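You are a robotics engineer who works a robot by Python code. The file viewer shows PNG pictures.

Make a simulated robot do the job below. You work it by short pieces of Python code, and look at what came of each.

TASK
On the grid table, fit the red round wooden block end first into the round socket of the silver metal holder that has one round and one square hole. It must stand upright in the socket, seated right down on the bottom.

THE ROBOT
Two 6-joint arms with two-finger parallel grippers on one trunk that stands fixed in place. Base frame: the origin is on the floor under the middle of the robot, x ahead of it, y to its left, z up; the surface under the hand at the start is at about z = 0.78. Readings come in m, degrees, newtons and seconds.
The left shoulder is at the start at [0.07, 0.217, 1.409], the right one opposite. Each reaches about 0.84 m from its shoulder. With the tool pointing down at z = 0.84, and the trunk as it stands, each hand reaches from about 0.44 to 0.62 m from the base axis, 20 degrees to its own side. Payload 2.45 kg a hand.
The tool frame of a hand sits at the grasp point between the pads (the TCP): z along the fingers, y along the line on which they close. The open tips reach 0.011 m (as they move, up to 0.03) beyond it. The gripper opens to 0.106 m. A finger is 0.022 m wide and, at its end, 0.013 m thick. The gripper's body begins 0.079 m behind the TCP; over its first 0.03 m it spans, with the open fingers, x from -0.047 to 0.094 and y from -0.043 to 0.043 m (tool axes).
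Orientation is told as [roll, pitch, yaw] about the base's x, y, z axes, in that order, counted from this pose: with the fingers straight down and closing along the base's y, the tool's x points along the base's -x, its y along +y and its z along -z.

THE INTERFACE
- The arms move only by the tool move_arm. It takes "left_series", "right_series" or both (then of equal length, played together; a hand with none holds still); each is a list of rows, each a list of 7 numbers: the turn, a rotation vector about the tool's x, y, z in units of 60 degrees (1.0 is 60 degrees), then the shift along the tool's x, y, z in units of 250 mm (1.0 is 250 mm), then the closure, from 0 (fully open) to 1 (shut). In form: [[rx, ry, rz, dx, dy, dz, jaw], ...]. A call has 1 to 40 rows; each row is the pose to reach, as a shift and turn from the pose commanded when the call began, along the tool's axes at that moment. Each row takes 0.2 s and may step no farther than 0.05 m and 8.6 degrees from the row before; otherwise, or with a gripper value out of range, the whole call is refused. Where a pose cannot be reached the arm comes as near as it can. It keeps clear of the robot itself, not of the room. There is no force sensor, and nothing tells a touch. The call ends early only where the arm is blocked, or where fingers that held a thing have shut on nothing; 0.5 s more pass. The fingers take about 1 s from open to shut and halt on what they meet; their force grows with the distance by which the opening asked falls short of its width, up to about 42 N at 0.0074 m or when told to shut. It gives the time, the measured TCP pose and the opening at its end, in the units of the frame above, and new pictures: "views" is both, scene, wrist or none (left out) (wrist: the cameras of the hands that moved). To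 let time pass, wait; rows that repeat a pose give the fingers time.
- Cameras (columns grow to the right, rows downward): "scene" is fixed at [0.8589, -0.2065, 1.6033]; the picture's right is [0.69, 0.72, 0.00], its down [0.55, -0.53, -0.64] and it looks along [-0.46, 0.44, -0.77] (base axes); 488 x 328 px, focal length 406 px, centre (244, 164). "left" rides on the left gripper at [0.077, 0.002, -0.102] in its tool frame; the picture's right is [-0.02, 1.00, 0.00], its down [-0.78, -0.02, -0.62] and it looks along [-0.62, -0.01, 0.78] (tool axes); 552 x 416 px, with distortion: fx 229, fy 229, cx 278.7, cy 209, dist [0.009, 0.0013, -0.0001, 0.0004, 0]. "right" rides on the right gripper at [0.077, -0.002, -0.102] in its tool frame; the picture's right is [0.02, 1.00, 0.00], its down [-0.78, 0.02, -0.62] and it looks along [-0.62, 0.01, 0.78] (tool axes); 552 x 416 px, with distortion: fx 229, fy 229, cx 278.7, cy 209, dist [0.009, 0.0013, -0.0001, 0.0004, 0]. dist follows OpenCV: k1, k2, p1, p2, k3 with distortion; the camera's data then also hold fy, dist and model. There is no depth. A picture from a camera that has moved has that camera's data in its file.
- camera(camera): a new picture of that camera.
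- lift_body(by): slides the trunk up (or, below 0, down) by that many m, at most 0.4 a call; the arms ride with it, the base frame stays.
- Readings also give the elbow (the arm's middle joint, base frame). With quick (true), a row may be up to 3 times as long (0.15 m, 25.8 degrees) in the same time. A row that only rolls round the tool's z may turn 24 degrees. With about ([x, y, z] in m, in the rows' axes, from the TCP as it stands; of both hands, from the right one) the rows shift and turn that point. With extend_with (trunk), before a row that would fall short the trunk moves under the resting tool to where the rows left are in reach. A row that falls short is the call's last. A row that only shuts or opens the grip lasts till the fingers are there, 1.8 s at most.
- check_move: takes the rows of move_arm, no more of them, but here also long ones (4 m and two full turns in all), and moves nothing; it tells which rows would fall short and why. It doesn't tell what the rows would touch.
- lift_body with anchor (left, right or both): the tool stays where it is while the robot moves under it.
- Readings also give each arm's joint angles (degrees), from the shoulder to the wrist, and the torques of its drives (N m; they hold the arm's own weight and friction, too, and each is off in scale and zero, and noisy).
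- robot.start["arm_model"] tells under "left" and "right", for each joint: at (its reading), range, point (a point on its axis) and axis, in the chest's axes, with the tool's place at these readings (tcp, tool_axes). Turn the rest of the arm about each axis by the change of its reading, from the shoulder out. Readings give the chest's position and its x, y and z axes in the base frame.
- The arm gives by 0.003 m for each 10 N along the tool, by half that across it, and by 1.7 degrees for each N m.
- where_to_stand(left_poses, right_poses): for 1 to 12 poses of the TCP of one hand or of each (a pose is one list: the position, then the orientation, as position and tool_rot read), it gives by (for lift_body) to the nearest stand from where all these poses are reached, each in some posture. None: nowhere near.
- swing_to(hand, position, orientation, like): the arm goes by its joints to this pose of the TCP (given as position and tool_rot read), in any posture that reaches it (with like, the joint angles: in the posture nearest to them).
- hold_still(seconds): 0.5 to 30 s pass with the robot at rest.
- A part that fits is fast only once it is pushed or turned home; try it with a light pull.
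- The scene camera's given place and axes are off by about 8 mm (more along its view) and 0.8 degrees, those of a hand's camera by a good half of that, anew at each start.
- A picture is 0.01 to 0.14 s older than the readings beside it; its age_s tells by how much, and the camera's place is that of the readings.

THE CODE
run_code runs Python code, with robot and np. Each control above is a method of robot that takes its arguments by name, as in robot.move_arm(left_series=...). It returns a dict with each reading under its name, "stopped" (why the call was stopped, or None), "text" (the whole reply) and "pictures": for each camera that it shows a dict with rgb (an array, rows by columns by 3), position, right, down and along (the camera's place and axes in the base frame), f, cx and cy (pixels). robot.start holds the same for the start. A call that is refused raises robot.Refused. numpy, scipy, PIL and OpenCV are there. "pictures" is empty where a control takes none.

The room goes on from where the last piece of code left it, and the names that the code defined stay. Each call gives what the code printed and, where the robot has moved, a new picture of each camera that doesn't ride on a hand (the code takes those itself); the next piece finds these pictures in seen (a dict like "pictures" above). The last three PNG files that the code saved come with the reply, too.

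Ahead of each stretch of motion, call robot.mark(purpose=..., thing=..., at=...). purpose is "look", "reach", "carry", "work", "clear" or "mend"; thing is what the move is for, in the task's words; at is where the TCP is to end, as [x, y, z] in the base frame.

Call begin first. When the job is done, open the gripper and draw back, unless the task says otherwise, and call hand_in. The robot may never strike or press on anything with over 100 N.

Request:
begin()

```text
The code runs in /workdir/runs/start0.
clock: 0.0
left_position: [0.4074, 0.4333, 1.1115]
left_tool_rot: [-0.1, 0.0, 0.0]
left_grip_width: 0.1059
left_joint angles: [-10.3, 85.5, 0.0, 110.0, 82.2, -81.8, 20.2]
left_joint torques: [8.01, 10.84, -0.1, -0.05, -0.08, -0.06, 0.19]
left_elbow: [0.0939, 0.5126, 1.3814]
right_position: [0.5321, -0.2158, 1.0255]
right_tool_rot: [-0.1, 0.1, -0.1]
right_grip_width: 0.106
right_joint angles: [24.3, 0.0, 0.0, 88.1, 0.0, -112.3, 0.0]
right_joint torques: [15.7, -0.43, -0.39, 8.71, -0.02, -0.13, -0.02]
right_elbow: [0.2198, -0.2163, 1.1503]
trunk travel left (down, up): [-0.881, 0.059]
chest position: [0.003, 0.0023, 1.4084]
chest axes: [[1.0, 0.0, -0.0026], [0.0, 1.0, -0.0012], [0.0026, 0.0012, 1.0]]
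at 0 s; pictures: scene
```

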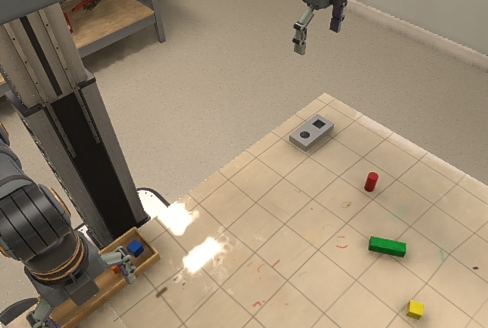

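```python
from PIL import Image
import cv2
print({k:v for k,v in robot.start.items() if k not in('pictures','text')})
P={}
for c in ['scene','left','right']:
    r=robot.camera(camera=c)
    p=r['pictures'][c]; P[c]=p
    print(c,{k:v for k,v in p.items() if k!='rgb'})
def save(p,name,s=2,box=None):
    im=Image.fromarray(np.array(p['rgb'],dtype=np.uint8))
    if box: im=im.crop(box)
    im.resize((im.width*s,im.height*s),Image.BICUBIC).save(name)
save(P['scene'],'s.png',3);save(P['left'],'l.png');save(P['right'],'r.png')
```

```text
{'stopped': None, 'clock': 0.0, 'left_position': [0.4074, 0.4333, 1.1115], 'left_tool_rot': [-0.1, 0.0, 0.0], 'left_grip_width': 0.1059, 'left_joint angles': [-10.3, 85.5, 0.0, 110.0, 82.2, -81.8, 20.2], 'left_joint torques': [8.01, 10.84, -0.1, -0.05, -0.08, -0.06, 0.19], 'left_elbow': [0.0939, 0.5126, 1.3814], 'right_position': [0.5321, -0.2158, 1.0255], 'right_tool_rot': [-0.1, 0.1, -0.1], 'right_grip_width': 0.106, 'right_joint angles': [24.3, 0.0, 0.0, 88.1, 0.0, -112.3, 0.0], 'right_joint torques': [15.7, -0.43, -0.39, 8.71, -0.02, -0.13, -0.02], 'right_elbow': [0.2198, -0.2163, 1.1503], 'trunk travel left (down, up)': [-0.881, 0.059], 'chest position': [0.003, 0.0023, 1.4084], 'chest axes': [[1.0, 0.0, -0.0026], [0.0, 1.0, -0.0012], [0.0026, 0.0012, 1.0]], 'arm_model': {'left': {'at': [-10.32, 85.46, 0.0, 110.02, 82.16, -81.8, 20.18], 'range': [[-66.0, 170.0], [-23.0, 147.0], [0.0, 0.0], [2.0, 144.0], [-164.0, 164.0], [-115.0, 55.0], [-172.0, 172.0]], 'point': [[0.0663, 0.146, 0.0008], [0.0663, 0.215, 0.0009], [0.0651, 0.304, -0.006], [0.0913, 0.5117, -0.0272], [0.1968, 0.5042, -0.0455], [0.4005, 0.4294, -0.0761], [0.4007, 0.4295, -0.1311]], 'axis': [[0.0, -1.0, -0.0012], [0.9843, 0.0002, -0.1766], [0.0, 0.0, 0.0], [-0.1761, -0.0779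, -0.9813], [-0.9296, 0.3412, 0.1397], [-0.3449, -0.9386, -0.0026], [-0.0037, -0.0014, 1.0]], 'slides': [False, False, False, False, False, False, False], 'tcp': [0.4014, 0.4297, -0.2931], 'tool_axes': [[-1.0, 0.0, -0.0037], [-0.0001, 1.0, 0.0014], [0.0037, 0.0014, -1.0]]}, 'right': {'at': [24.28, 0.02, 0.0, 88.08, 0.02, -112.28, 0.0], 'range': [[-66.0, 170.0], [-23.0, 147.0], [0.0, 0.0], [2.0, 144.0], [-164.0, 164.0], [-115.0, 55.0], [-172.0, 172.0]], 'point': [[0.0663, -0.1494, 0.0004], [0.0663, -0.2184, 0.0004], [0.1032, -0.2183, -0.0809], [0.2163, -0.2181, -0.2584], [0.323, -0.2182, -0.2462], [0.5255, -0.2183, -0.1622], [0.5257, -0.2182, -0.2172]], 'axis': [[0.0, -1.0, -0.0012], [-0.9104, 0.0005, -0.4136], [0.0, 0.0, 0.0], [-0.0001, -1.0, -0.001], [0.9238, -0.0005, 0.383], [0.0, -1.0, -0.0012], [0.0042, 0.0012, -1.0]], 'slides': [False, False, False, False, False, False, False], 'tcp': [0.5264, -0.218, -0.3792], 'tool_axes': [[-1.0, 0.0, -0.0042], [0.0, 1.0, 0.0012], [0.0042, 0.0012, -1.0]]}}}
scene {'position': array([ 0.8589, -0.2065,  1.6033]), 'right': array([0.69  , 0.7238, 0.    ]), 'down': array([ 0.5547, -0.5288, -0.6423]), 'along': array([-0.4649,  0.4432, -0.7664]), 'f': 406.4, 'cx': 244.0, 'cy': 164.0, 'age_s': 0.114}
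left {'position': array([0.3292, 0.434 , 1.2149]), 'right': array([ 0.0212,  0.9998, -0.0015]), 'down': array([ 0.7848, -0.0157,  0.6195]), 'along': array([ 0.6193, -0.0142, -0.785 ]), 'f': 229.0, 'cx': 278.7, 'cy': 209.0, 'fy': 229.0, 'dist': array([ 0.009 ,  0.0013, -0.0001,  0.0004,  0.    ]), 'model': 'radial', 'age_s': 0.106}
right {'position': array([ 0.4537, -0.2167,  1.1266]), 'right': array([-0.0211,  0.9998, -0.0012]), 'down': array([0.7846, 0.0173, 0.6198]), 'along': array([ 0.6196,  0.0122, -0.7848]), 'f': 229.0, 'cx': 278.7, 'cy': 209.0, 'fy': 229.0, 'dist': array([ 0.009 ,  0.0013, -0.0001,  0.0004,  0.    ]), 'model': 'radial', 'age_s': 0.106}
at 0 s; pictures: s.png, l.png, r.png
```

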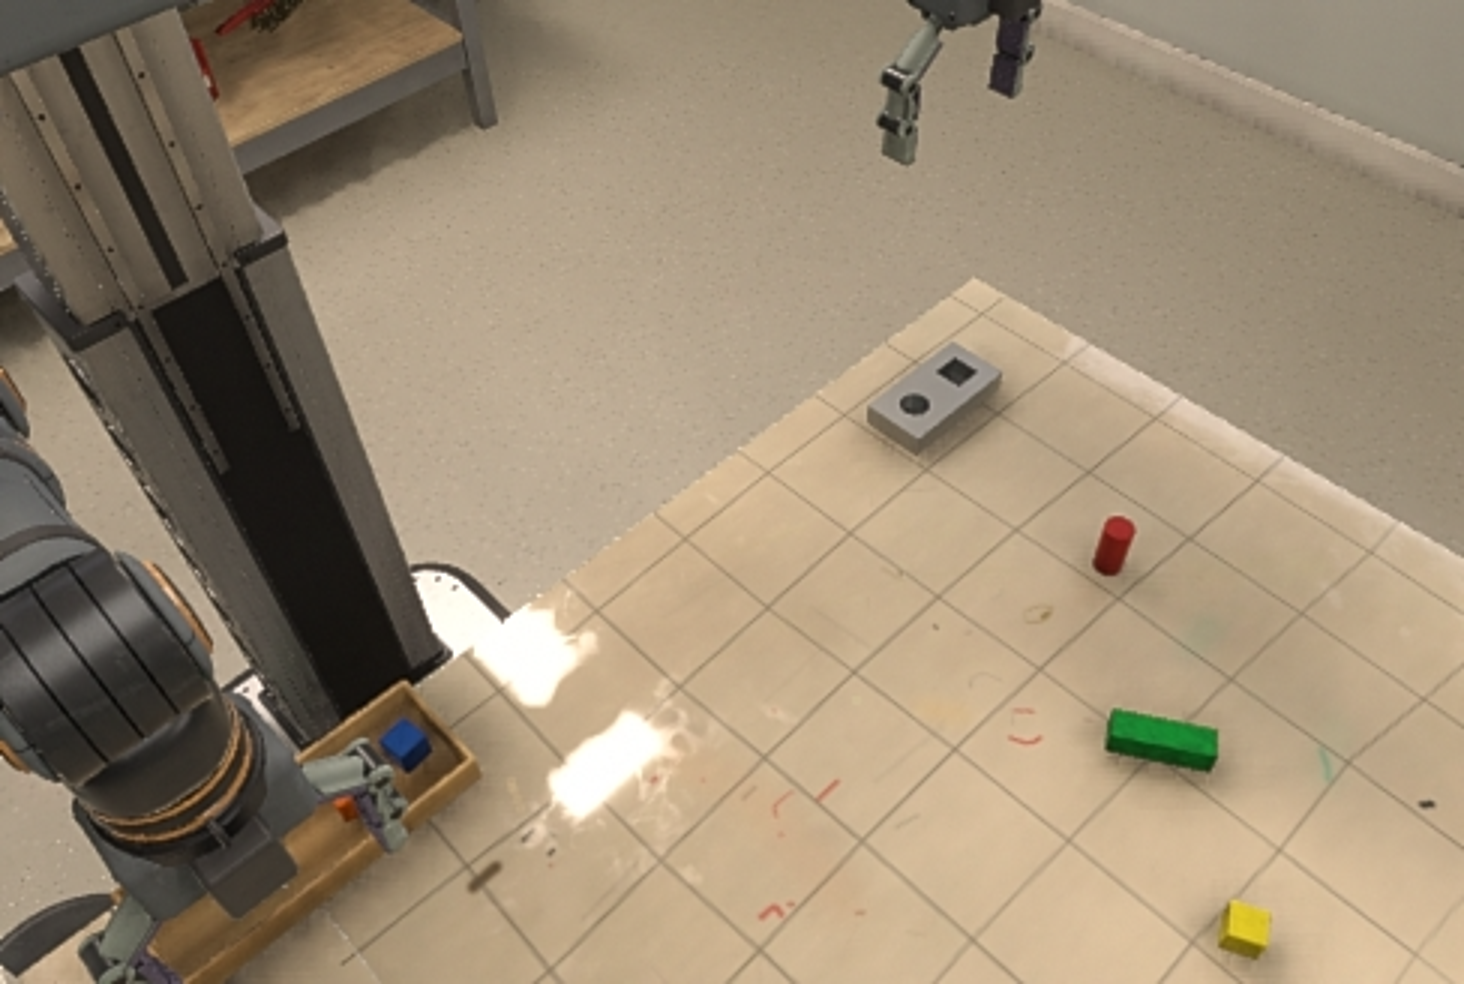

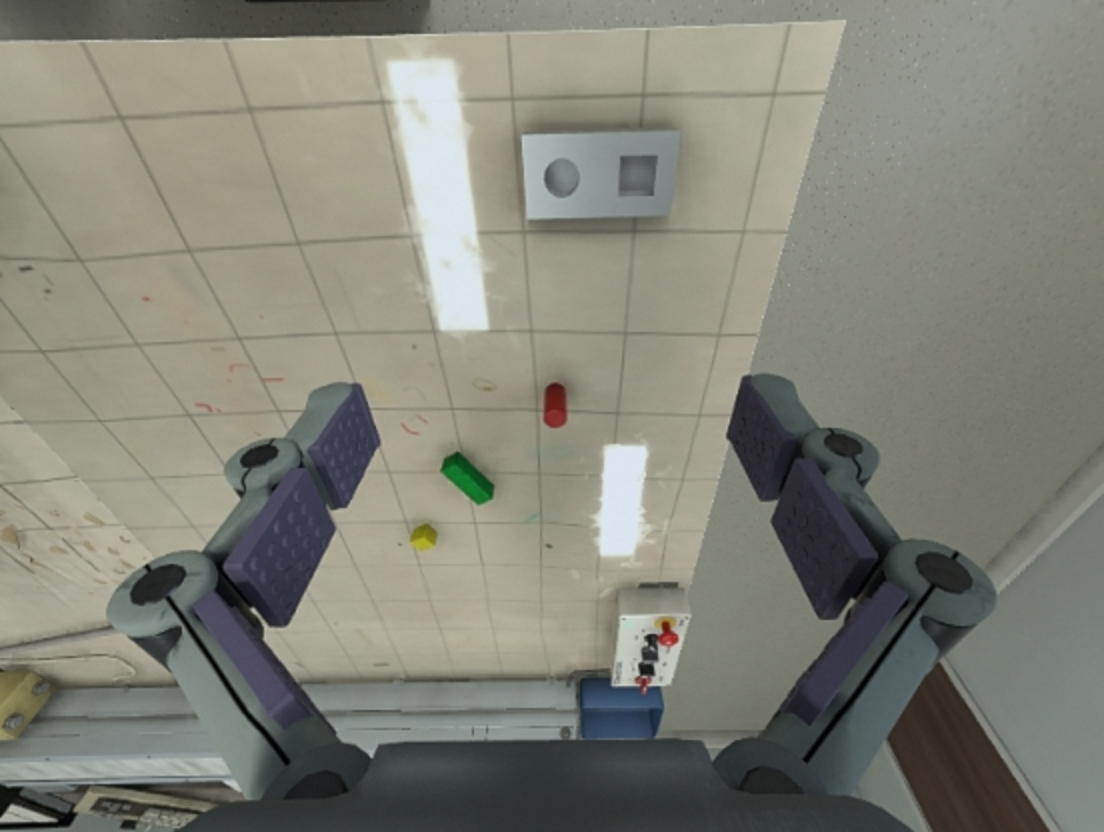

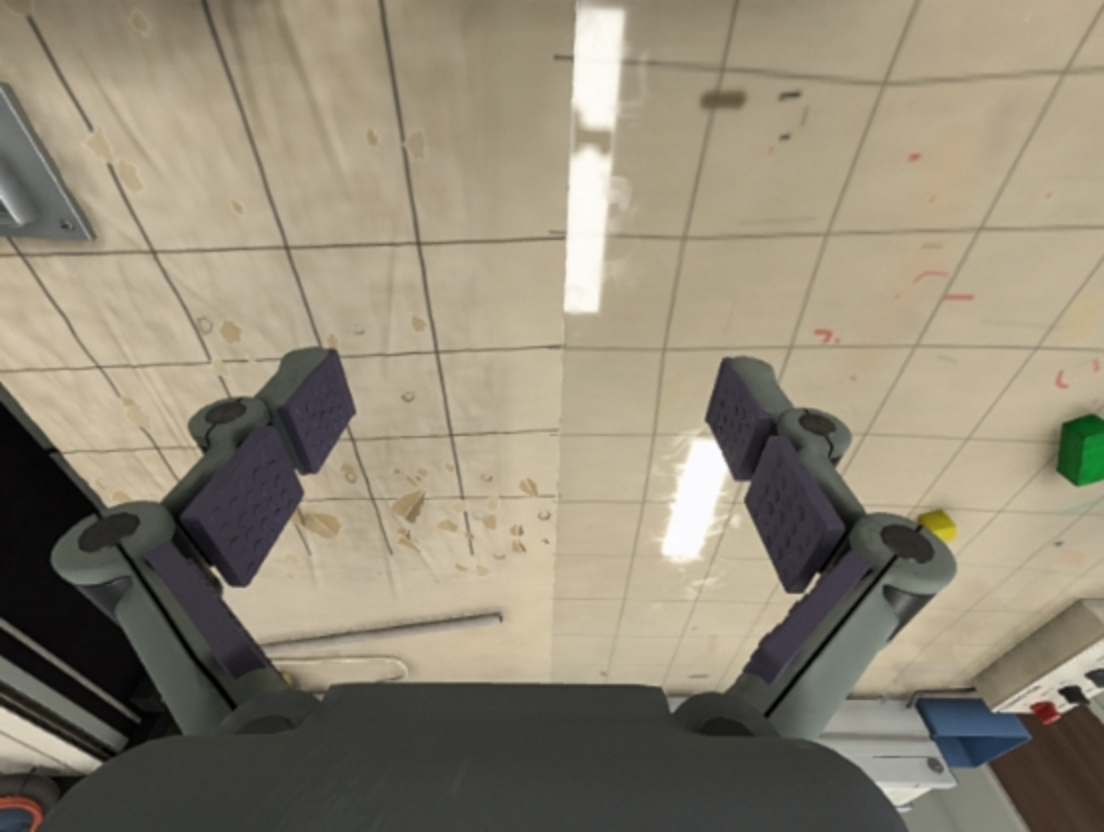

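```python
def ray(p,u,v):
    if 'dist' in p:
        K=np.array([[p['f'],0,p['cx']],[0,p['fy'],p['cy']],[0,0,1]])
        x,y=cv2.undistortPoints(np.array([[[u,v]]],float),K,np.array(p['dist']))[0,0]
    else:
        x,y=(u-p['cx'])/p['f'],(v-p['cy'])/p['f']
    d=np.array(p['along'])+x*np.array(p['right'])+y*np.array(p['down'])
    return np.array(p['position']),d/np.linalg.norm(d)
def onz(p,u,v,z):
    o,d=ray(p,u,v);return o+d*(z-o[2])/d[2]
def tri(rs):
    A=np.zeros((3,3));b=np.zeros(3)
    for o,d in rs:
        M=np.eye(3)-np.outer(d,d);A+=M;b+=M@o
    X=np.linalg.solve(A,b)
    return X,[round(float(np.linalg.norm(np.cross(X-o,d))),4) for o,d in rs]
def proj(p,X):
    X=np.atleast_2d(X)-np.array(p['position'])
    c=np.stack([X@np.array(p['right']),X@np.array(p['down']),X@np.array(p['along'])],1)
    if 'dist' in p:
        K=np.array([[p['f'],0,p['cx']],[0,p['fy'],p['cy']],[0,0,1]])
        return cv2.projectPoints(c,np.zeros(3),np.zeros(3),K,np.array(p['dist']))[0][:,0]
    return c[:,:2]/c[:,2:]*p['f']+[p['cx'],p['cy']]
save(P['scene'],'s.png',8,(270,90,400,210))
save(P['left'],'l.png',10,(250,50,350,120))
save(P['left'],'l2.png',12,(245,180,315,230))
```

```text
at 0 s; pictures: s.png, l.png, l2.png
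```

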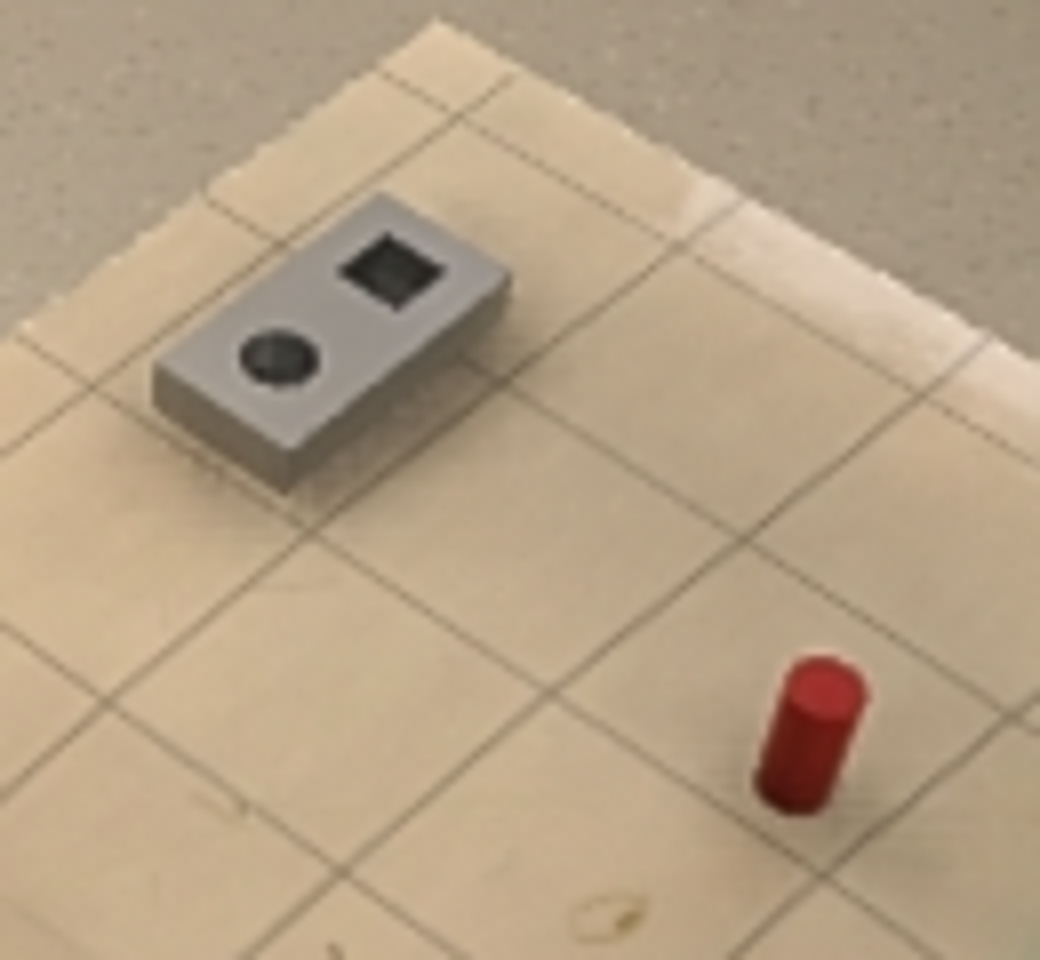

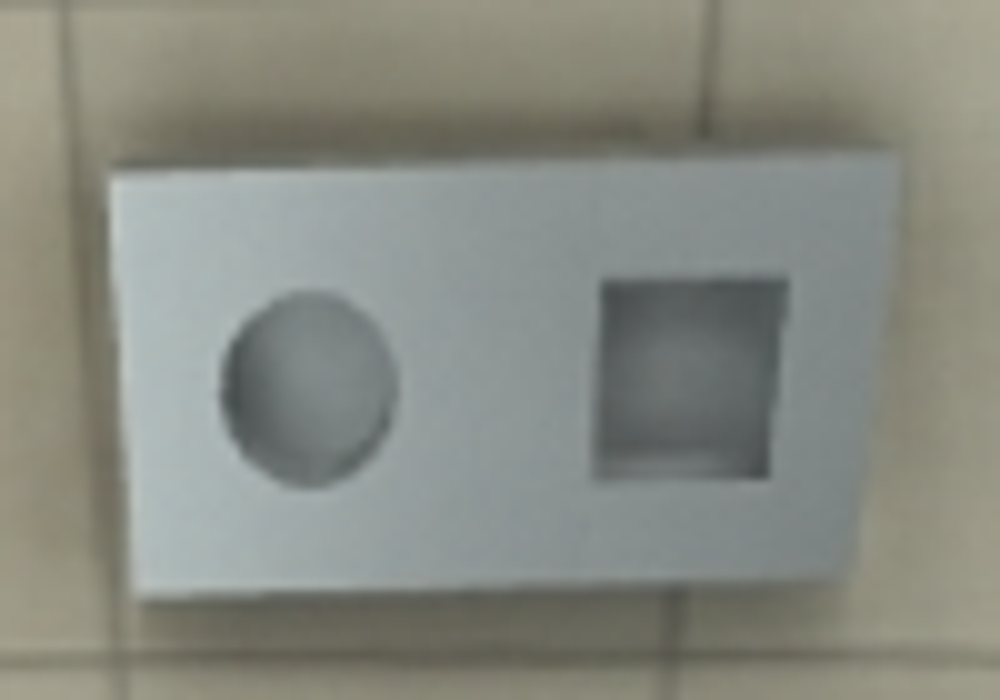

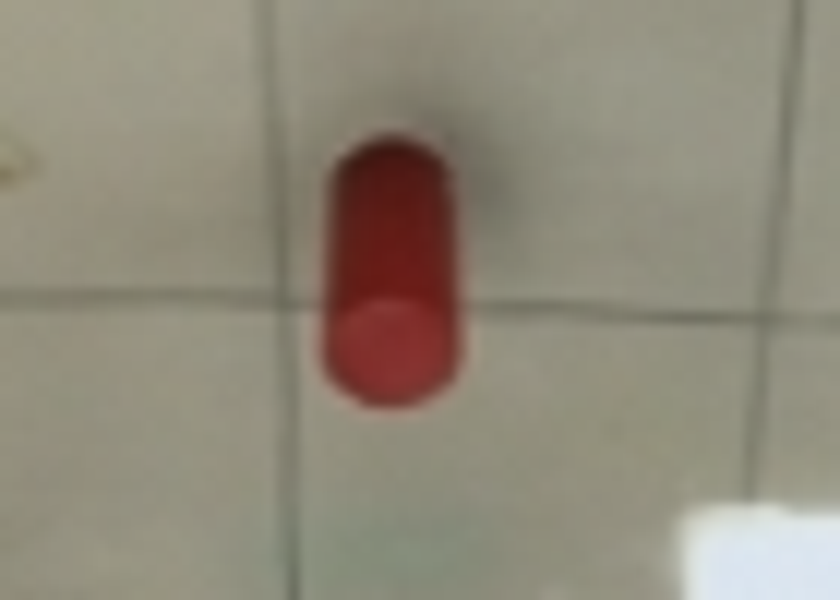

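```python
S=lambda x,y:(270+x/8,90+y/8)
L=lambda x,y:(250+x/10-.5,50+y/10-.5)
L2=lambda x,y:(245+x/12-.5,180+y/12-.5)
LF=lambda x,y:(x/2-.5,y/2-.5)
pts={'hole':(S(279,358),L(310,388)),'sq':(S(391,271),L(689,379)),
'c1':(S(153,367),L(110,174)),'c2':(S(381,193),L(900,153)),'c3':(S(513,272),L(850,580)),'c4':(S(288,450),L(137,598)),
'top':(S(827,688),L2(392,352)),'bot':(S(793,784),L2(392,185)),
'g1':(S(313,534),L(120,660)),'g2':(S(502,384),L(675,657)),'g3':(S(823,878),L2(284,303)),'g4':(S(1013,717),L2(768,320)),'corner':(S(437,18),LF(846,20))}
for k,(a,b) in pts.items():
    X,e=tri([ray(P['scene'],*a),ray(P['left'],*b)]);print(k,X.round(4),e,onz(P['left'],*b,.78).round(4),onz(P['scene'],*a,.78).round(4))
```

```text
hole [0.4106 0.4395 0.8075] [0.0072, 0.0072] [0.4102 0.4347 0.78  ] [0.3999 0.4676 0.78  ]
sq [0.4103 0.5    0.8066] [0.0067, 0.0067] [0.4103 0.4992 0.78  ] [0.3992 0.5299 0.78  ]
c1 [0.3813 0.409  0.804 ] [0.007, 0.007] [0.3785 0.4028 0.78  ] [0.3723 0.4323 0.78  ]
c2 [0.3808 0.5301 0.8042] [0.0071, 0.0071] [0.3785 0.5302 0.78  ] [0.3704 0.5589 0.78  ]
c3 [0.4408 0.5298 0.8068] [0.0065, 0.0065] [0.4432 0.5307 0.78  ] [0.4298 0.5613 0.78  ]
c4 [0.4411 0.4094 0.8081] [0.0066, 0.0066] [0.4434 0.4031 0.78  ] [0.4309 0.4366 0.78  ]
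top [0.6327 0.4285 0.837 ] [0.0066, 0.0066] [0.6717 0.4224 0.78  ] [0.619  0.4833 0.78  ]
bot [0.6323 0.4291 0.7878] [0.0079, 0.0079] [0.6308 0.4235 0.78  ] [0.634  0.4433 0.78  ]
g1 [0.4587 0.4046 0.7841] [0.0076, 0.0076] [0.454  0.3993 0.78  ] [0.4617 0.4136 0.78  ]
g2 [0.4599 0.5052 0.783 ] [0.0069, 0.0069] [0.4557 0.5006 0.78  ] [0.4619 0.5144 0.78  ]
g3 [0.6597 0.4068 0.7876] [0.0074, 0.0074] [0.6589 0.4013 0.78  ] [0.6615 0.42   0.78  ]
g4 [0.6658 0.5021 0.7872] [0.0071, 0.0071] [0.6651 0.4977 0.78  ] [0.667  0.5165 0.78  ]
corner [0.3194 0.6434 0.7808] [0.0067, 0.0067] [0.3151 0.6381 0.78  ] [0.3219 0.651  0.78  ]
at 0 s; pictures: none, as the robot has not moved
```

```python
from scipy.spatial.transform import Rotation as Rot
R0=np.diag([-1.,1,-1])
def Rof(rpy): return Rot.from_euler('xyz',rpy,degrees=True).as_matrix()@R0
for pitch in [0,-10,-15,-20,-30]:
  for yaw in [0,20]:
    o=[0,pitch,yaw]
    poses=[[0.632,0.427,0.82]+o,[0.632,0.427,0.89]+o,[0.41,0.437,0.89]+o,[0.41,0.437,0.82]+o]
    r=robot.where_to_stand(left_poses=poses);print(pitch,yaw,Rof(o)[:,2].round(2),r['text'])
```

```text
0 0 [ 0.  0. -1.] by: None
0 20 [ 0.  0. -1.] by: None
-10 0 [ 0.17  0.   -0.98] by: None
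-10 20 [ 0.16  0.06 -0.98] by: None
-15 0 [ 0.26  0.   -0.97] by: None
-15 20 [ 0.24  0.09 -0.97] by: None
-20 0 [ 0.34  0.   -0.94] by: None
-20 20 [ 0.32  0.12 -0.94] by: None
-30 0 [ 0.5   0.   -0.87] by: None
-30 20 [ 0.47  0.17 -0.87] by: None
at 0 s; pictures: scene
```

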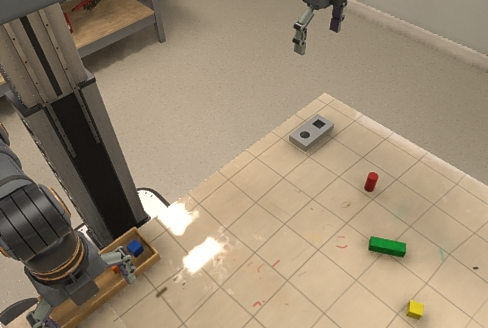

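```python
for pitch in [0,-15,-30,-45]:
  for yaw in [0]:
    o=[0,pitch,yaw]
    poses=[[0.632,0.427,0.82]+o,[0.632,0.427,0.89]+o,[0.41,0.437,0.89]+o,[0.41,0.437,0.82]+o]
    print(pitch,yaw,[robot.where_to_stand(left_poses=[p])['text'] for p in poses])
```

```text
0 0 ['by: None', 'by: None', 'by: -0.1', 'by: -0.1']
-15 0 ['by: -0.4', 'by: -0.3', 'by: 0.0', 'by: -0.1']
-30 0 ['by: -0.4', 'by: -0.3', 'by: 0.0', 'by: -0.1']
-45 0 ['by: -0.3', 'by: -0.2', 'by: 0.0', 'by: -0.1']
at 0 s; pictures: scene
```

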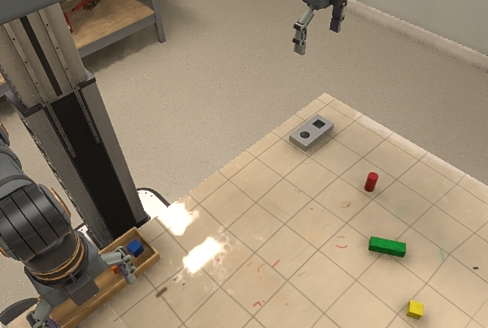

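```python
from scipy.optimize import least_squares
AM=robot.start['arm_model']
CH=np.array(robot.start['chest position']);CA=np.array(robot.start['chest axes']).T
def fk(h,q,dz=0,allp=False):
    m=AM[h];R=np.eye(3);t=np.zeros(3);ps=[]
    for i in range(7):
        a=np.array(m['axis'][i]);p=np.array(m['point'][i])
        ps.append(CH+[0,0,dz]+CA@(R@p+t))
        if np.linalg.norm(a)<.5: continue
        Ri=Rot.from_rotvec(a/np.linalg.norm(a)*np.radians(q[i]-m['at'][i])).as_matrix()
        t=t+R@(p-Ri@p);R=R@Ri
    pos=CH+[0,0,dz]+CA@(R@np.array(m['tcp'])+t);Rt=CA@R@np.array(m['tool_axes']).T
    return (pos,Rt,ps) if allp else (pos,Rt)
idx=[0,1,3,4,5,6]
def ik(h,pos,R,dz,q0):
    rg=np.array(AM[h]['range'])[idx]
    def f(x):
        q=np.zeros(7);q[idx]=x;p,Rt=fk(h,q,dz)
        return np.r_[(p-pos),0.2*Rot.from_matrix(Rt@R.T).as_rotvec()]*1000
    s=least_squares(f,np.clip(np.array(q0)[idx],rg[:,0]+.01,rg[:,1]-.01),bounds=(rg[:,0],rg[:,1]),max_nfev=40)
    q=np.zeros(7);q[idx]=s.x
    return q,np.linalg.norm(s.fun)
ql=robot.start['left_joint angles'];qr=robot.start['right_joint angles']
print(fk('left',ql))
import time;t0=time.time()
for dz in [-.2,-.25,-.3]:
  for pitch in [-20,-30,-40]:
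    o=[0,pitch,15]
    out=[]
    for p in [[0.632,0.427,0.82],[0.41,0.437,0.82]]:
        q,e=ik('left',np.array(p),Rof(o),dz,ql);out.append((q.round(0).tolist(),round(e,1)))
    print(dz,pitch,out)
print(time.time()-t0)
```

```text
(array([0.40373686, 0.43179097, 1.113991  ]), array([[-1.00000930e+00, -7.61765354e-04,  1.18331361e-03],
       [-6.69712005e-04,  1.00000137e+00,  3.00781112e-04],
       [-1.18351359e-03,  3.00245103e-04, -1.00001118e+00]]))
-0.2 -20 [([34.0, 24.0, 0.0, 64.0, 19.0, -79.0, 4.0], np.float64(0.0)), ([-34.0, 90.0, 0.0, 114.0, 56.0, -48.0, 54.0], np.float64(9.2))]
-0.2 -30 [([25.0, 26.0, 0.0, 74.0, 20.0, -70.0, 8.0], np.float64(0.0)), ([-39.0, 90.0, 0.0, 117.0, 34.0, -44.0, 73.0], np.float64(20.2))]
-0.2 -40 [([17.0, 27.0, 0.0, 80.0, 18.0, -59.0, 12.0], np.float64(0.0)), ([-47.0, 90.0, 0.0, 120.0, 6.0, -43.0, 96.0], np.float64(23.1))]
-0.25 -20 [([36.0, 26.0, 0.0, 69.0, 20.0, -87.0, 6.0], np.float64(0.0)), ([-25.0, 90.0, 0.0, 116.0, 63.0, -59.0, 51.0], np.float64(26.8))]
-0.25 -30 [([27.0, 28.0, 0.0, 79.0, 21.0, -78.0, 10.0], np.float64(0.0)), ([-30.0, 90.0, 0.0, 121.0, 44.0, -56.0, 66.0], np.float64(40.7))]
-0.25 -40 [([19.0, 30.0, 0.0, 86.0, 20.0, -67.0, 14.0], np.float64(0.0)), ([-38.0, 90.0, 0.0, 125.0, 18.0, -55.0, 87.0], np.float64(47.2))]
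-0.3 -20 [([39.0, 27.0, 0.0, 73.0, 20.0, -94.0, 6.0], np.float64(0.0)), ([-15.0, 90.0, 0.0, 117.0, 69.0, -70.0, 48.0], np.float64(38.3))]
-0.3 -30 [([30.0, 30.0, 0.0, 83.0, 23.0, -85.0, 10.0], np.float64(0.0)), ([-19.0, 90.0, 0.0, 123.0, 53.0, -67.0, 61.0], np.float64(54.3))]
-0.3 -40 [([22.0, 33.0, 0.0, 91.0, 22.0, -74.0, 15.0], np.float64(0.0)), ([-27.0, 90.0, 0.0, 129.0, 30.0, -66.0, 79.0], np.float64(64.4))]
0.2964603900909424
at 0 s; pictures: none, as the robot has not moved
```

```python
for dz in [-.1,-.13,-.16,-.19]:
  for pitch in [-15,-20,-25,-30]:
    q,e=ik('left',np.array([0.632,0.427,0.82]),Rof([0,pitch,20]),dz,[30,25,0,60,20,-70,5])
    print(dz,pitch,'G',q.round(0).astype(int).tolist(),round(e,1))
    for yaw in [20,40,60]:
        q,e=ik('left',np.array([0.41,0.437,0.82]),Rof([0,pitch,yaw]),dz,[0,45,0,100,40,-70,5])
        q2,e2=ik('left',np.array([0.41,0.437,0.87]),Rof([0,pitch,yaw]),dz,q)
        print('      H',yaw,q.round(0).astype(int).tolist(),round(e,1),q2.round(0).astype(int).tolist(),round(e2,1))
```

```text
-0.1 -15 G [43, 19, 0, 33, 13, -63, 4] 0.0
      H 20 [-16, 46, 0, 99, 38, -67, 29] 0.0 [-19, 59, 0, 106, 46, -68, 37] 0.0
      H 40 [-13, 42, 0, 99, 30, -74, 48] 0.0 [-15, 52, 0, 107, 37, -77, 55] 0.0
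      H 60 [-9, 37, 0, 98, 23, -81, 66] 0.0 [-10, 45, 0, 105, 30, -86, 71] 0.0
-0.1 -20 G [36, 19, 0, 43, 14, -61, 6] 0.0
      H 20 [-20, 48, 0, 101, 35, -61, 33] 0.0 [-24, 62, 0, 109, 42, -60, 43] 0.0
      H 40 [-16, 41, 0, 102, 24, -70, 52] 0.0 [-18, 52, 0, 110, 32, -73, 59] 0.0
      H 60 [-11, 35, 0, 100, 16, -79, 68] 0.0 [-12, 43, 0, 108, 23, -85, 73] 0.0
-0.1 -25 G [31, 20, 0, 50, 13, -58, 9] 0.0
      H 20 [-24, 49, 0, 103, 30, -55, 37] 0.0 [-29, 65, 0, 111, 37, -53, 50] 0.0
      H 40 [-19, 40, 0, 104, 18, -66, 55] 0.0 [-21, 52, 0, 112, 25, -70, 62] 0.0
      H 60 [-13, 32, 0, 102, 8, -78, 69] 0.0 [-14, 40, 0, 110, 15, -84, 73] 0.0
-0.1 -30 G [27, 20, 0, 55, 13, -54, 11] 0.0
      H 20 [-27, 49, 0, 105, 24, -49, 42] 0.0 [-34, 67, 0, 113, 29, -48, 58] 0.0
      H 40 [-21, 38, 0, 105, 11, -63, 58] 0.0 [-24, 50, 0, 114, 18, -68, 65] 0.0
      H 60 [-14, 29, 0, 103, 0, -76, 70] 0.0 [-15, 37, 0, 111, 7, -83, 74] 0.0
-0.13 -15 G [40, 20, 0, 43, 14, -70, 6] 0.0
      H 20 [-18, 53, 0, 104, 42, -68, 33] 0.0 [-23, 70, 0, 110, 53, -64, 43] 0.0
      H 40 [-14, 47, 0, 104, 34, -76, 52] 0.0 [-16, 60, 0, 111, 43, -77, 60] 0.0
      H 60 [-10, 42, 0, 102, 27, -84, 69] 0.0 [-11, 51, 0, 109, 35, -88, 75] 0.0
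-0.13 -20 G [34, 21, 0, 51, 14, -68, 8] 0.0
      H 20 [-22, 56, 0, 106, 39, -61, 38] 0.0 [-31, 79, 0, 113, 50, -53, 54] 0.0
      H 40 [-17, 47, 0, 107, 28, -72, 56] 0.0 [-20, 61, 0, 113, 38, -73, 65] 0.0
      H 60 [-12, 40, 0, 105, 20, -83, 71] 0.0 [-12, 49, 0, 112, 28, -87, 76] 0.0
-0.13 -25 G [30, 21, 0, 57, 14, -64, 10] 0.0
      H 20 [-27, 57, 0, 108, 34, -55, 44] 0.0 [-40, 90, 0, 115, 41, -43, 71] 2.3
      H 40 [-20, 46, 0, 109, 22, -69, 59] 0.0 [-23, 61, 0, 116, 31, -70, 69] 0.0
      H 60 [-13, 37, 0, 107, 12, -82, 72] 0.0 [-14, 46, 0, 114, 20, -87, 77] 0.0
-0.13 -30 G [25, 21, 0, 62, 13, -60, 12] 0.0
      H 20 [-30, 58, 0, 110, 27, -50, 50] 0.0 [-43, 90, 0, 117, 29, -42, 81] 5.4
      H 40 [-23, 45, 0, 110, 15, -66, 62] 0.0 [-26, 60, 0, 118, 23, -68, 73] 0.0
      H 60 [-15, 34, 0, 108, 4, -80, 72] 0.0 [-15, 42, 0, 115, 11, -87, 76] 0.0
-0.16 -15 G [39, 21, 0, 50, 15, -76, 7] 0.0
      H 20 [-20, 62, 0, 108, 48, -67, 39] 0.0 [-30, 90, 0, 113, 64, -53, 54] 3.3
      H 40 [-15, 54, 0, 108, 39, -77, 57] 0.0 [-19, 71, 0, 114, 51, -74, 66] 0.0
      H 60 [-10, 47, 0, 107, 32, -86, 72] 0.0 [-11, 58, 0, 112, 42, -89, 79] 0.0
-0.16 -20 G [34, 22, 0, 57, 15, -73, 9] 0.0
      H 20 [-26, 66, 0, 111, 45, -59, 46] 0.0 [-32, 90, 0, 115, 55, -51, 60] 10.3
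      H 40 [-19, 55, 0, 111, 34, -73, 61] 0.0 [-24, 75, 0, 117, 46, -68, 73] 0.0
      H 60 [-12, 45, 0, 109, 24, -86, 74] 0.0 [-12, 56, 0, 115, 34, -89, 80] 0.0
-0.16 -25 G [29, 22, 0, 63, 15, -69, 11] 0.0
      H 20 [-31, 71, 0, 113, 38, -52, 54] 0.0 [-35, 90, 0, 117, 46, -50, 68] 16.0
      H 40 [-22, 54, 0, 113, 27, -71, 64] 0.0 [-28, 79, 0, 120, 40, -65, 81] 0.0
      H 60 [-14, 42, 0, 111, 16, -85, 74] 0.0 [-14, 53, 0, 117, 26, -89, 81] 0.0
-0.16 -30 G [25, 23, 0, 68, 14, -65, 13] 0.0
      H 20 [-36, 74, 0, 115, 30, -46, 64] 0.0 [-38, 90, 0, 119, 34, -49, 78] 19.9
      H 40 [-24, 53, 0, 115, 19, -68, 67] 0.0 [-31, 79, 0, 122, 31, -64, 86] 0.0
      H 60 [-15, 38, 0, 112, 8, -84, 74] 0.0 [-15, 49, 0, 119, 17, -90, 80] 0.0
-0.19 -15 G [39, 22, 0, 56, 15, -81, 8] 0.0
      H 20 [-25, 75, 0, 111, 56, -62, 46] 0.0 [-25, 90, 0, 114, 67, -60, 52] 13.2
      H 40 [-17, 63, 0, 112, 46, -76, 62] 0.0 [-25, 90, 0, 116, 63, -64, 75] 2.7
      H 60 [-11, 53, 0, 110, 37, -88, 76] 0.0 [-11, 66, 0, 115, 49, -88, 83] 0.0
-0.19 -20 G [34, 23, 0, 62, 16, -78, 10] 0.0
      H 20 [-36, 90, 0, 114, 53, -47, 62] 2.0 [-27, 90, 0, 116, 59, -58, 58] 20.8
      H 40 [-21, 65, 0, 115, 40, -72, 67] 0.0 [-27, 90, 0, 119, 55, -63, 81] 6.2
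      H 60 [-12, 51, 0, 113, 30, -88, 78] 0.0 [-13, 64, 0, 118, 42, -88, 85] 0.0
-0.19 -25 G [29, 24, 0, 68, 16, -74, 12] 0.0
      H 20 [-38, 90, 0, 116, 43, -45, 70] 7.1 [-29, 90, 0, 119, 50, -57, 65] 27.2
      H 40 [-24, 66, 0, 117, 34, -69, 72] 0.0 [-29, 90, 0, 122, 46, -63, 87] 8.4
      H 60 [-14, 48, 0, 115, 22, -88, 78] 0.0 [-14, 61, 0, 120, 33, -90, 86] 0.0
-0.19 -30 G [25, 24, 0, 72, 15, -70, 14] 0.0
      H 20 [-41, 90, 0, 118, 31, -44, 80] 10.5 [-32, 90, 0, 121, 40, -56, 74] 32.0
      H 40 [-27, 65, 0, 119, 26, -68, 76] 0.0 [-32, 90, 0, 124, 38, -64, 94] 9.1
      H 60 [-15, 44, 0, 116, 13, -88, 78] 0.0 [-15, 57, 0, 122, 24, -92, 85] 0.0
at 0 s; pictures: none, as the robot has not moved
```

```python
V=[]
def snap(r=None,n=4):
    ims=[]
    for i in range(n):
        r=robot.camera(camera='left');ims.append(np.array(r['pictures']['left']['rgb'],float))
    p=dict(r['pictures']['left']);p['rgb']=np.mean(ims,0).round().astype(np.uint8);p['r']={k:v for k,v in r.items() if k not in('pictures',)}
    V.append(p);return p
p=snap();print(p['r'])
robot.mark(purpose='reach',thing='red round wooden block',at=[0.626,0.425,0.84])
r=robot.lift_body(by=-0.11);print(r['text']);last=r
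p=snap();save(p,'l.png');print({k:v for k,v in p.items() if k!='rgb'})
```

```text
{'stopped': None, 'text': 'taken', 'taken': ''}
clock: 2.0
left_position: [0.4068, 0.4316, 1.0027]
left_tool_rot: [-0.1, 0.1, 0.0]
left_grip_width: 0.1059
left_joint angles: [-9.3, 83.8, 0.0, 109.9, 81.0, -83.4, 19.9]
left_joint torques: [7.31, 11.46, 0.13, 0.51, -0.09, 0.08, 0.15]
left_elbow: [0.0953, 0.5137, 1.2628]
right_position: [0.5308, -0.2167, 0.9165]
right_tool_rot: [-0.1, 0.1, -0.1]
right_grip_width: 0.106
right_joint angles: [24.3, 0.0, 0.0, 88.1, -0.1, -112.3, 0.0]
right_joint torques: [15.36, -0.04, -0.3, 8.66, 0.0, -0.01, -0.05]
right_elbow: [0.2205, -0.214, 1.0407]
trunk travel left (down, up): [-0.771, 0.169]
chest position: [0.003, 0.0021, 1.2978]
chest axes: [[1.0, 0.0, -0.0023], [0.0, 1.0, -0.0012], [0.0023, 0.0012, 1.0]]
{'position': array([0.3303, 0.4335, 1.1038]), 'right': array([ 0.0215,  0.9998, -0.0012]), 'down': array([ 0.7842, -0.0162,  0.6202]), 'along': array([ 0.62  , -0.0143, -0.7845]), 'f': 229.0, 'cx': 278.7, 'cy': 209.0, 'fy': 229.0, 'dist': array([ 0.009 ,  0.0013, -0.0001,  0.0004,  0.    ]), 'model': 'radial', 'age_s': 0.11, 'r': {'stopped': None, 'text': 'taken', 'taken': ''}}
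at 2 s; pictures: scene, l.png
```

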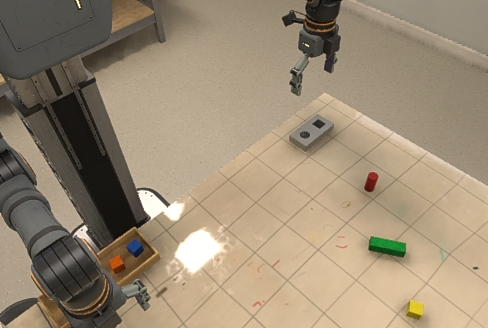

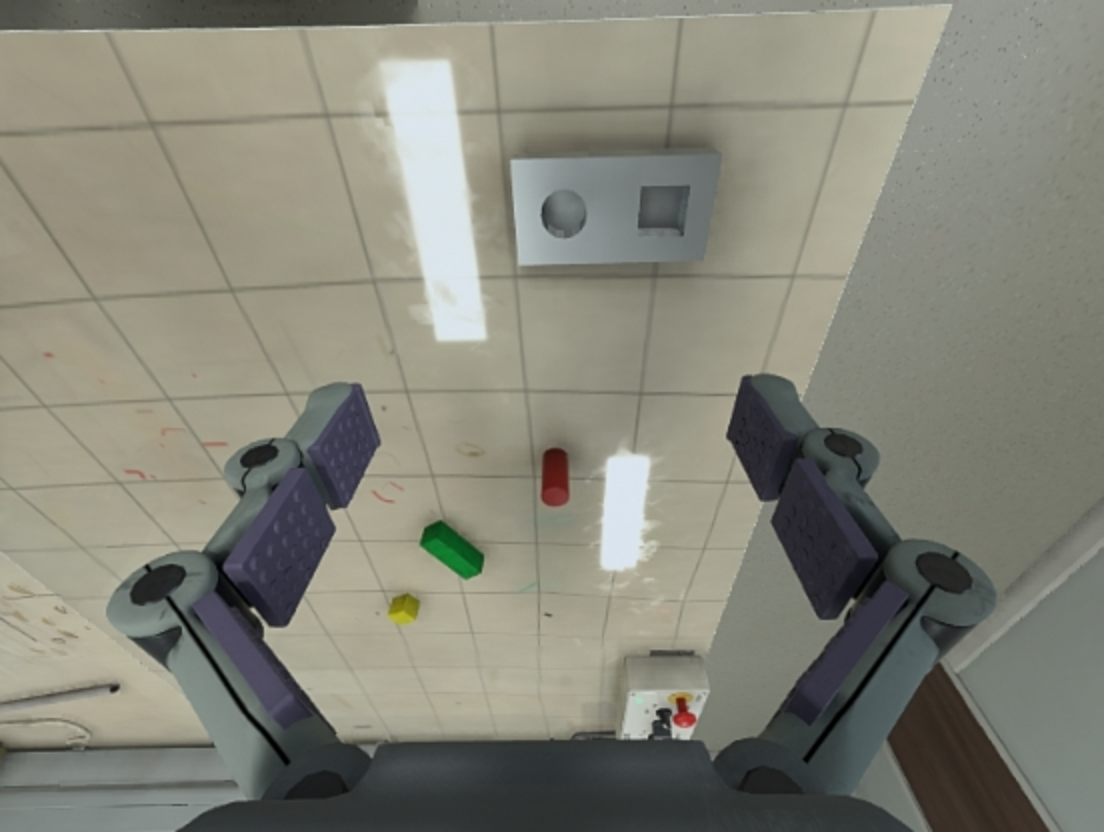

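```python
from scipy.spatial.transform import Slerp
V[0]['read']=robot.start;V[1]['read']=last
cmd={'p':np.array([0.4070,0.4322,1.0020]),'R':Rof([-0.1,0.05,0]),'j':0.0}
def rows_of(ps,Rs,js):
    return [list(map(float,np.r_[np.degrees(Rot.from_matrix(cmd['R'].T@R).as_rotvec())/60,cmd['R'].T@(p-cmd['p'])/.25,j])) for p,R,j in zip(ps,Rs,js)]
def plan(p,R=None,j=None,n=8,via=None):
    p=np.array(p,float);R=cmd['R'] if R is None else R;j=cmd['j'] if j is None else j
    t=np.arange(1,n+1)/n;s=0.35*t+0.65*(3*t**2-2*t**3)
    s=np.clip(s,0,1)
    C=[cmd['p']]+[np.array(v,float) for v in (via or [])]+[p]
    def bez(u):
        c=list(C)
        while len(c)>1:c=[a*(1-u)+b*u for a,b in zip(c,c[1:])]
        return c[0]
    sl=Slerp([0,1],Rot.from_matrix([cmd['R'],R]))
    return [bez(u) for u in s],[sl(u).as_matrix() for u in s],[cmd['j']+(j-cmd['j'])*u for u in s]
def go(pl):
    global last
    r=robot.move_arm(left_series=rows_of(*pl));last=r
    cmd.update(p=pl[0][-1],R=pl[1][-1],j=pl[2][-1])
    print('stopped',r['stopped'],'cmd',cmd['p'].round(4))
    for k in ['clock','left_position','left_tool_rot','left_grip_width','left_joint angles','left_joint torques','right_position','chest position']:print(k,r[k])
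    return r
def look():
    p=snap();p['read']=last;p['cmd']=dict(cmd);return p
RG=Rof([0,-20,20])
pl=plan([0.606,0.416,0.897],RG,0.4,n=10,via=[[0.55,0.41,0.98]])
c=robot.check_move(left_series=rows_of(*pl));print(c['text'])
```

```text
every row is in reach
at 2 s; pictures: scene
```

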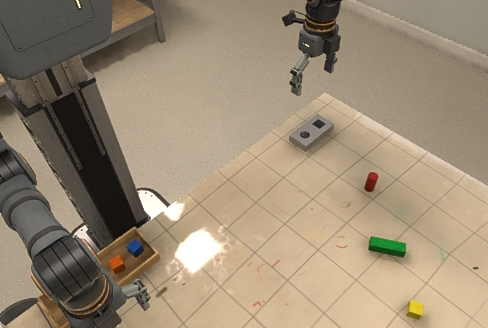

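```python
robot.mark(purpose='reach',thing='red round wooden block',at=[0.606,0.416,0.897])
go(pl);p=look();save(p,'l.png');print({k:v for k,v in p.items() if k in('position','right','down','along')})
```

```text
stopped None cmd [0.606 0.416 0.897]
clock 5.6
left_position [0.6047, 0.4177, 0.8977]
left_tool_rot [-0.1, -20.0, 19.8]
left_grip_width 0.0629
left_joint angles [25.4, 24.9, 0.0, 74.4, 18.3, -81.4, 13.0]
left_joint torques [13.44, 6.45, 0.1, 5.73, -0.08, 0.45, 0.24]
right_position [0.5309, -0.2154, 0.9159]
chest position [0.003, 0.001, 1.2986]
{'position': array([0.5019, 0.3821, 0.9665]), 'right': array([-0.3195,  0.9475,  0.0067]), 'down': array([0.4957, 0.1611, 0.8534]), 'along': array([ 0.8076,  0.2761, -0.5212])}
at 6 s; pictures: scene, l.png
```

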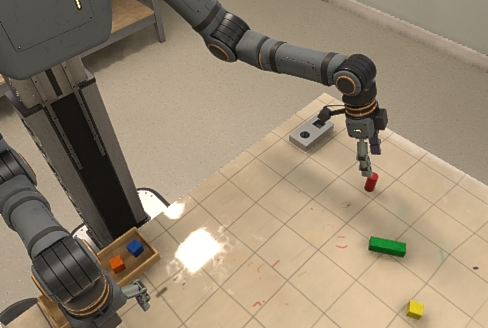

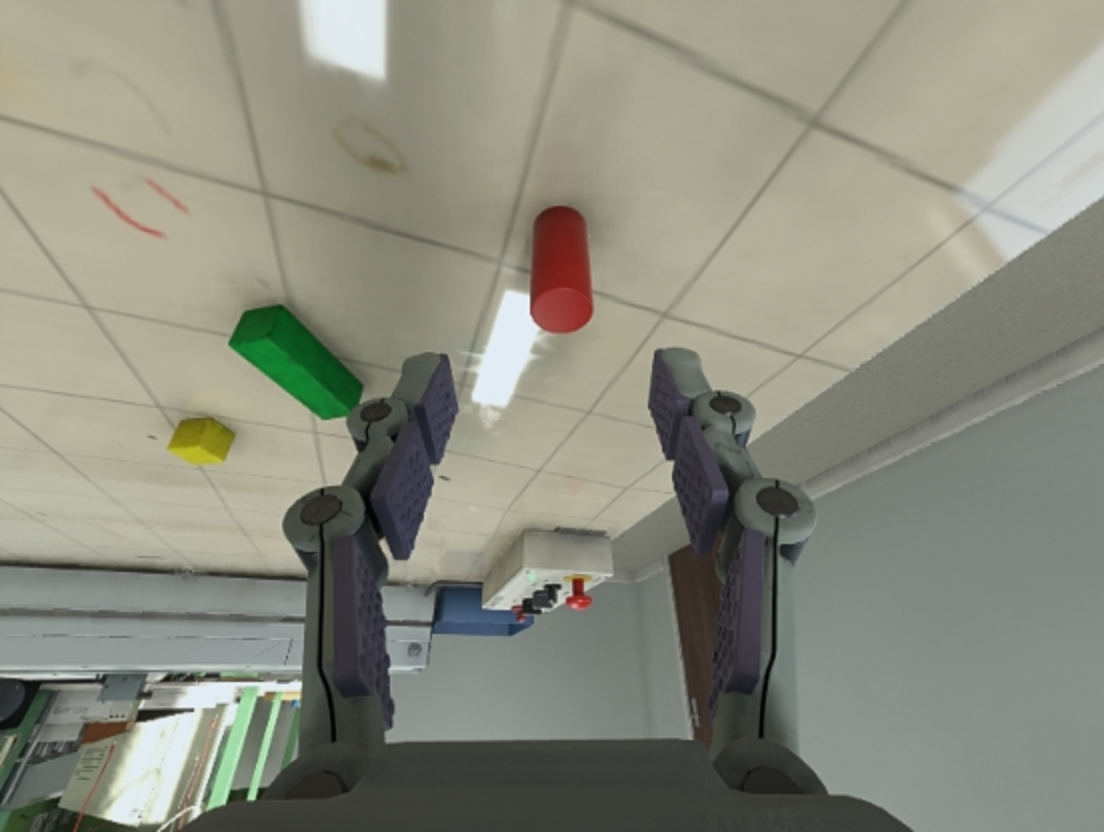

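```python
def rect(p,x0,x1,y0,y1,z,res):
    xs=np.arange(x0,x1+res/2,res);ys=np.arange(y0,y1+res/2,res)
    X,Y=np.meshgrid(xs,ys,indexing='ij')
    uv=proj(p,np.c_[X.ravel(),Y.ravel(),np.full(X.size,z)]).reshape(*X.shape,2).astype(np.float32)
    return cv2.remap(np.array(p['rgb'],np.uint8),uv[...,0],uv[...,1],cv2.INTER_CUBIC)
ims=[rect(v,.3,.9,.15,.66,.783,.001) for v in V]
Image.fromarray(np.hstack(ims)).save('rect.png')
save(V[2],'l2.png',10,(240,90,320,180))
save(V[1],'l.png',9,(245,65,370,145))
```

```text
at 6 s; pictures: rect.png, l2.png, l.png
```

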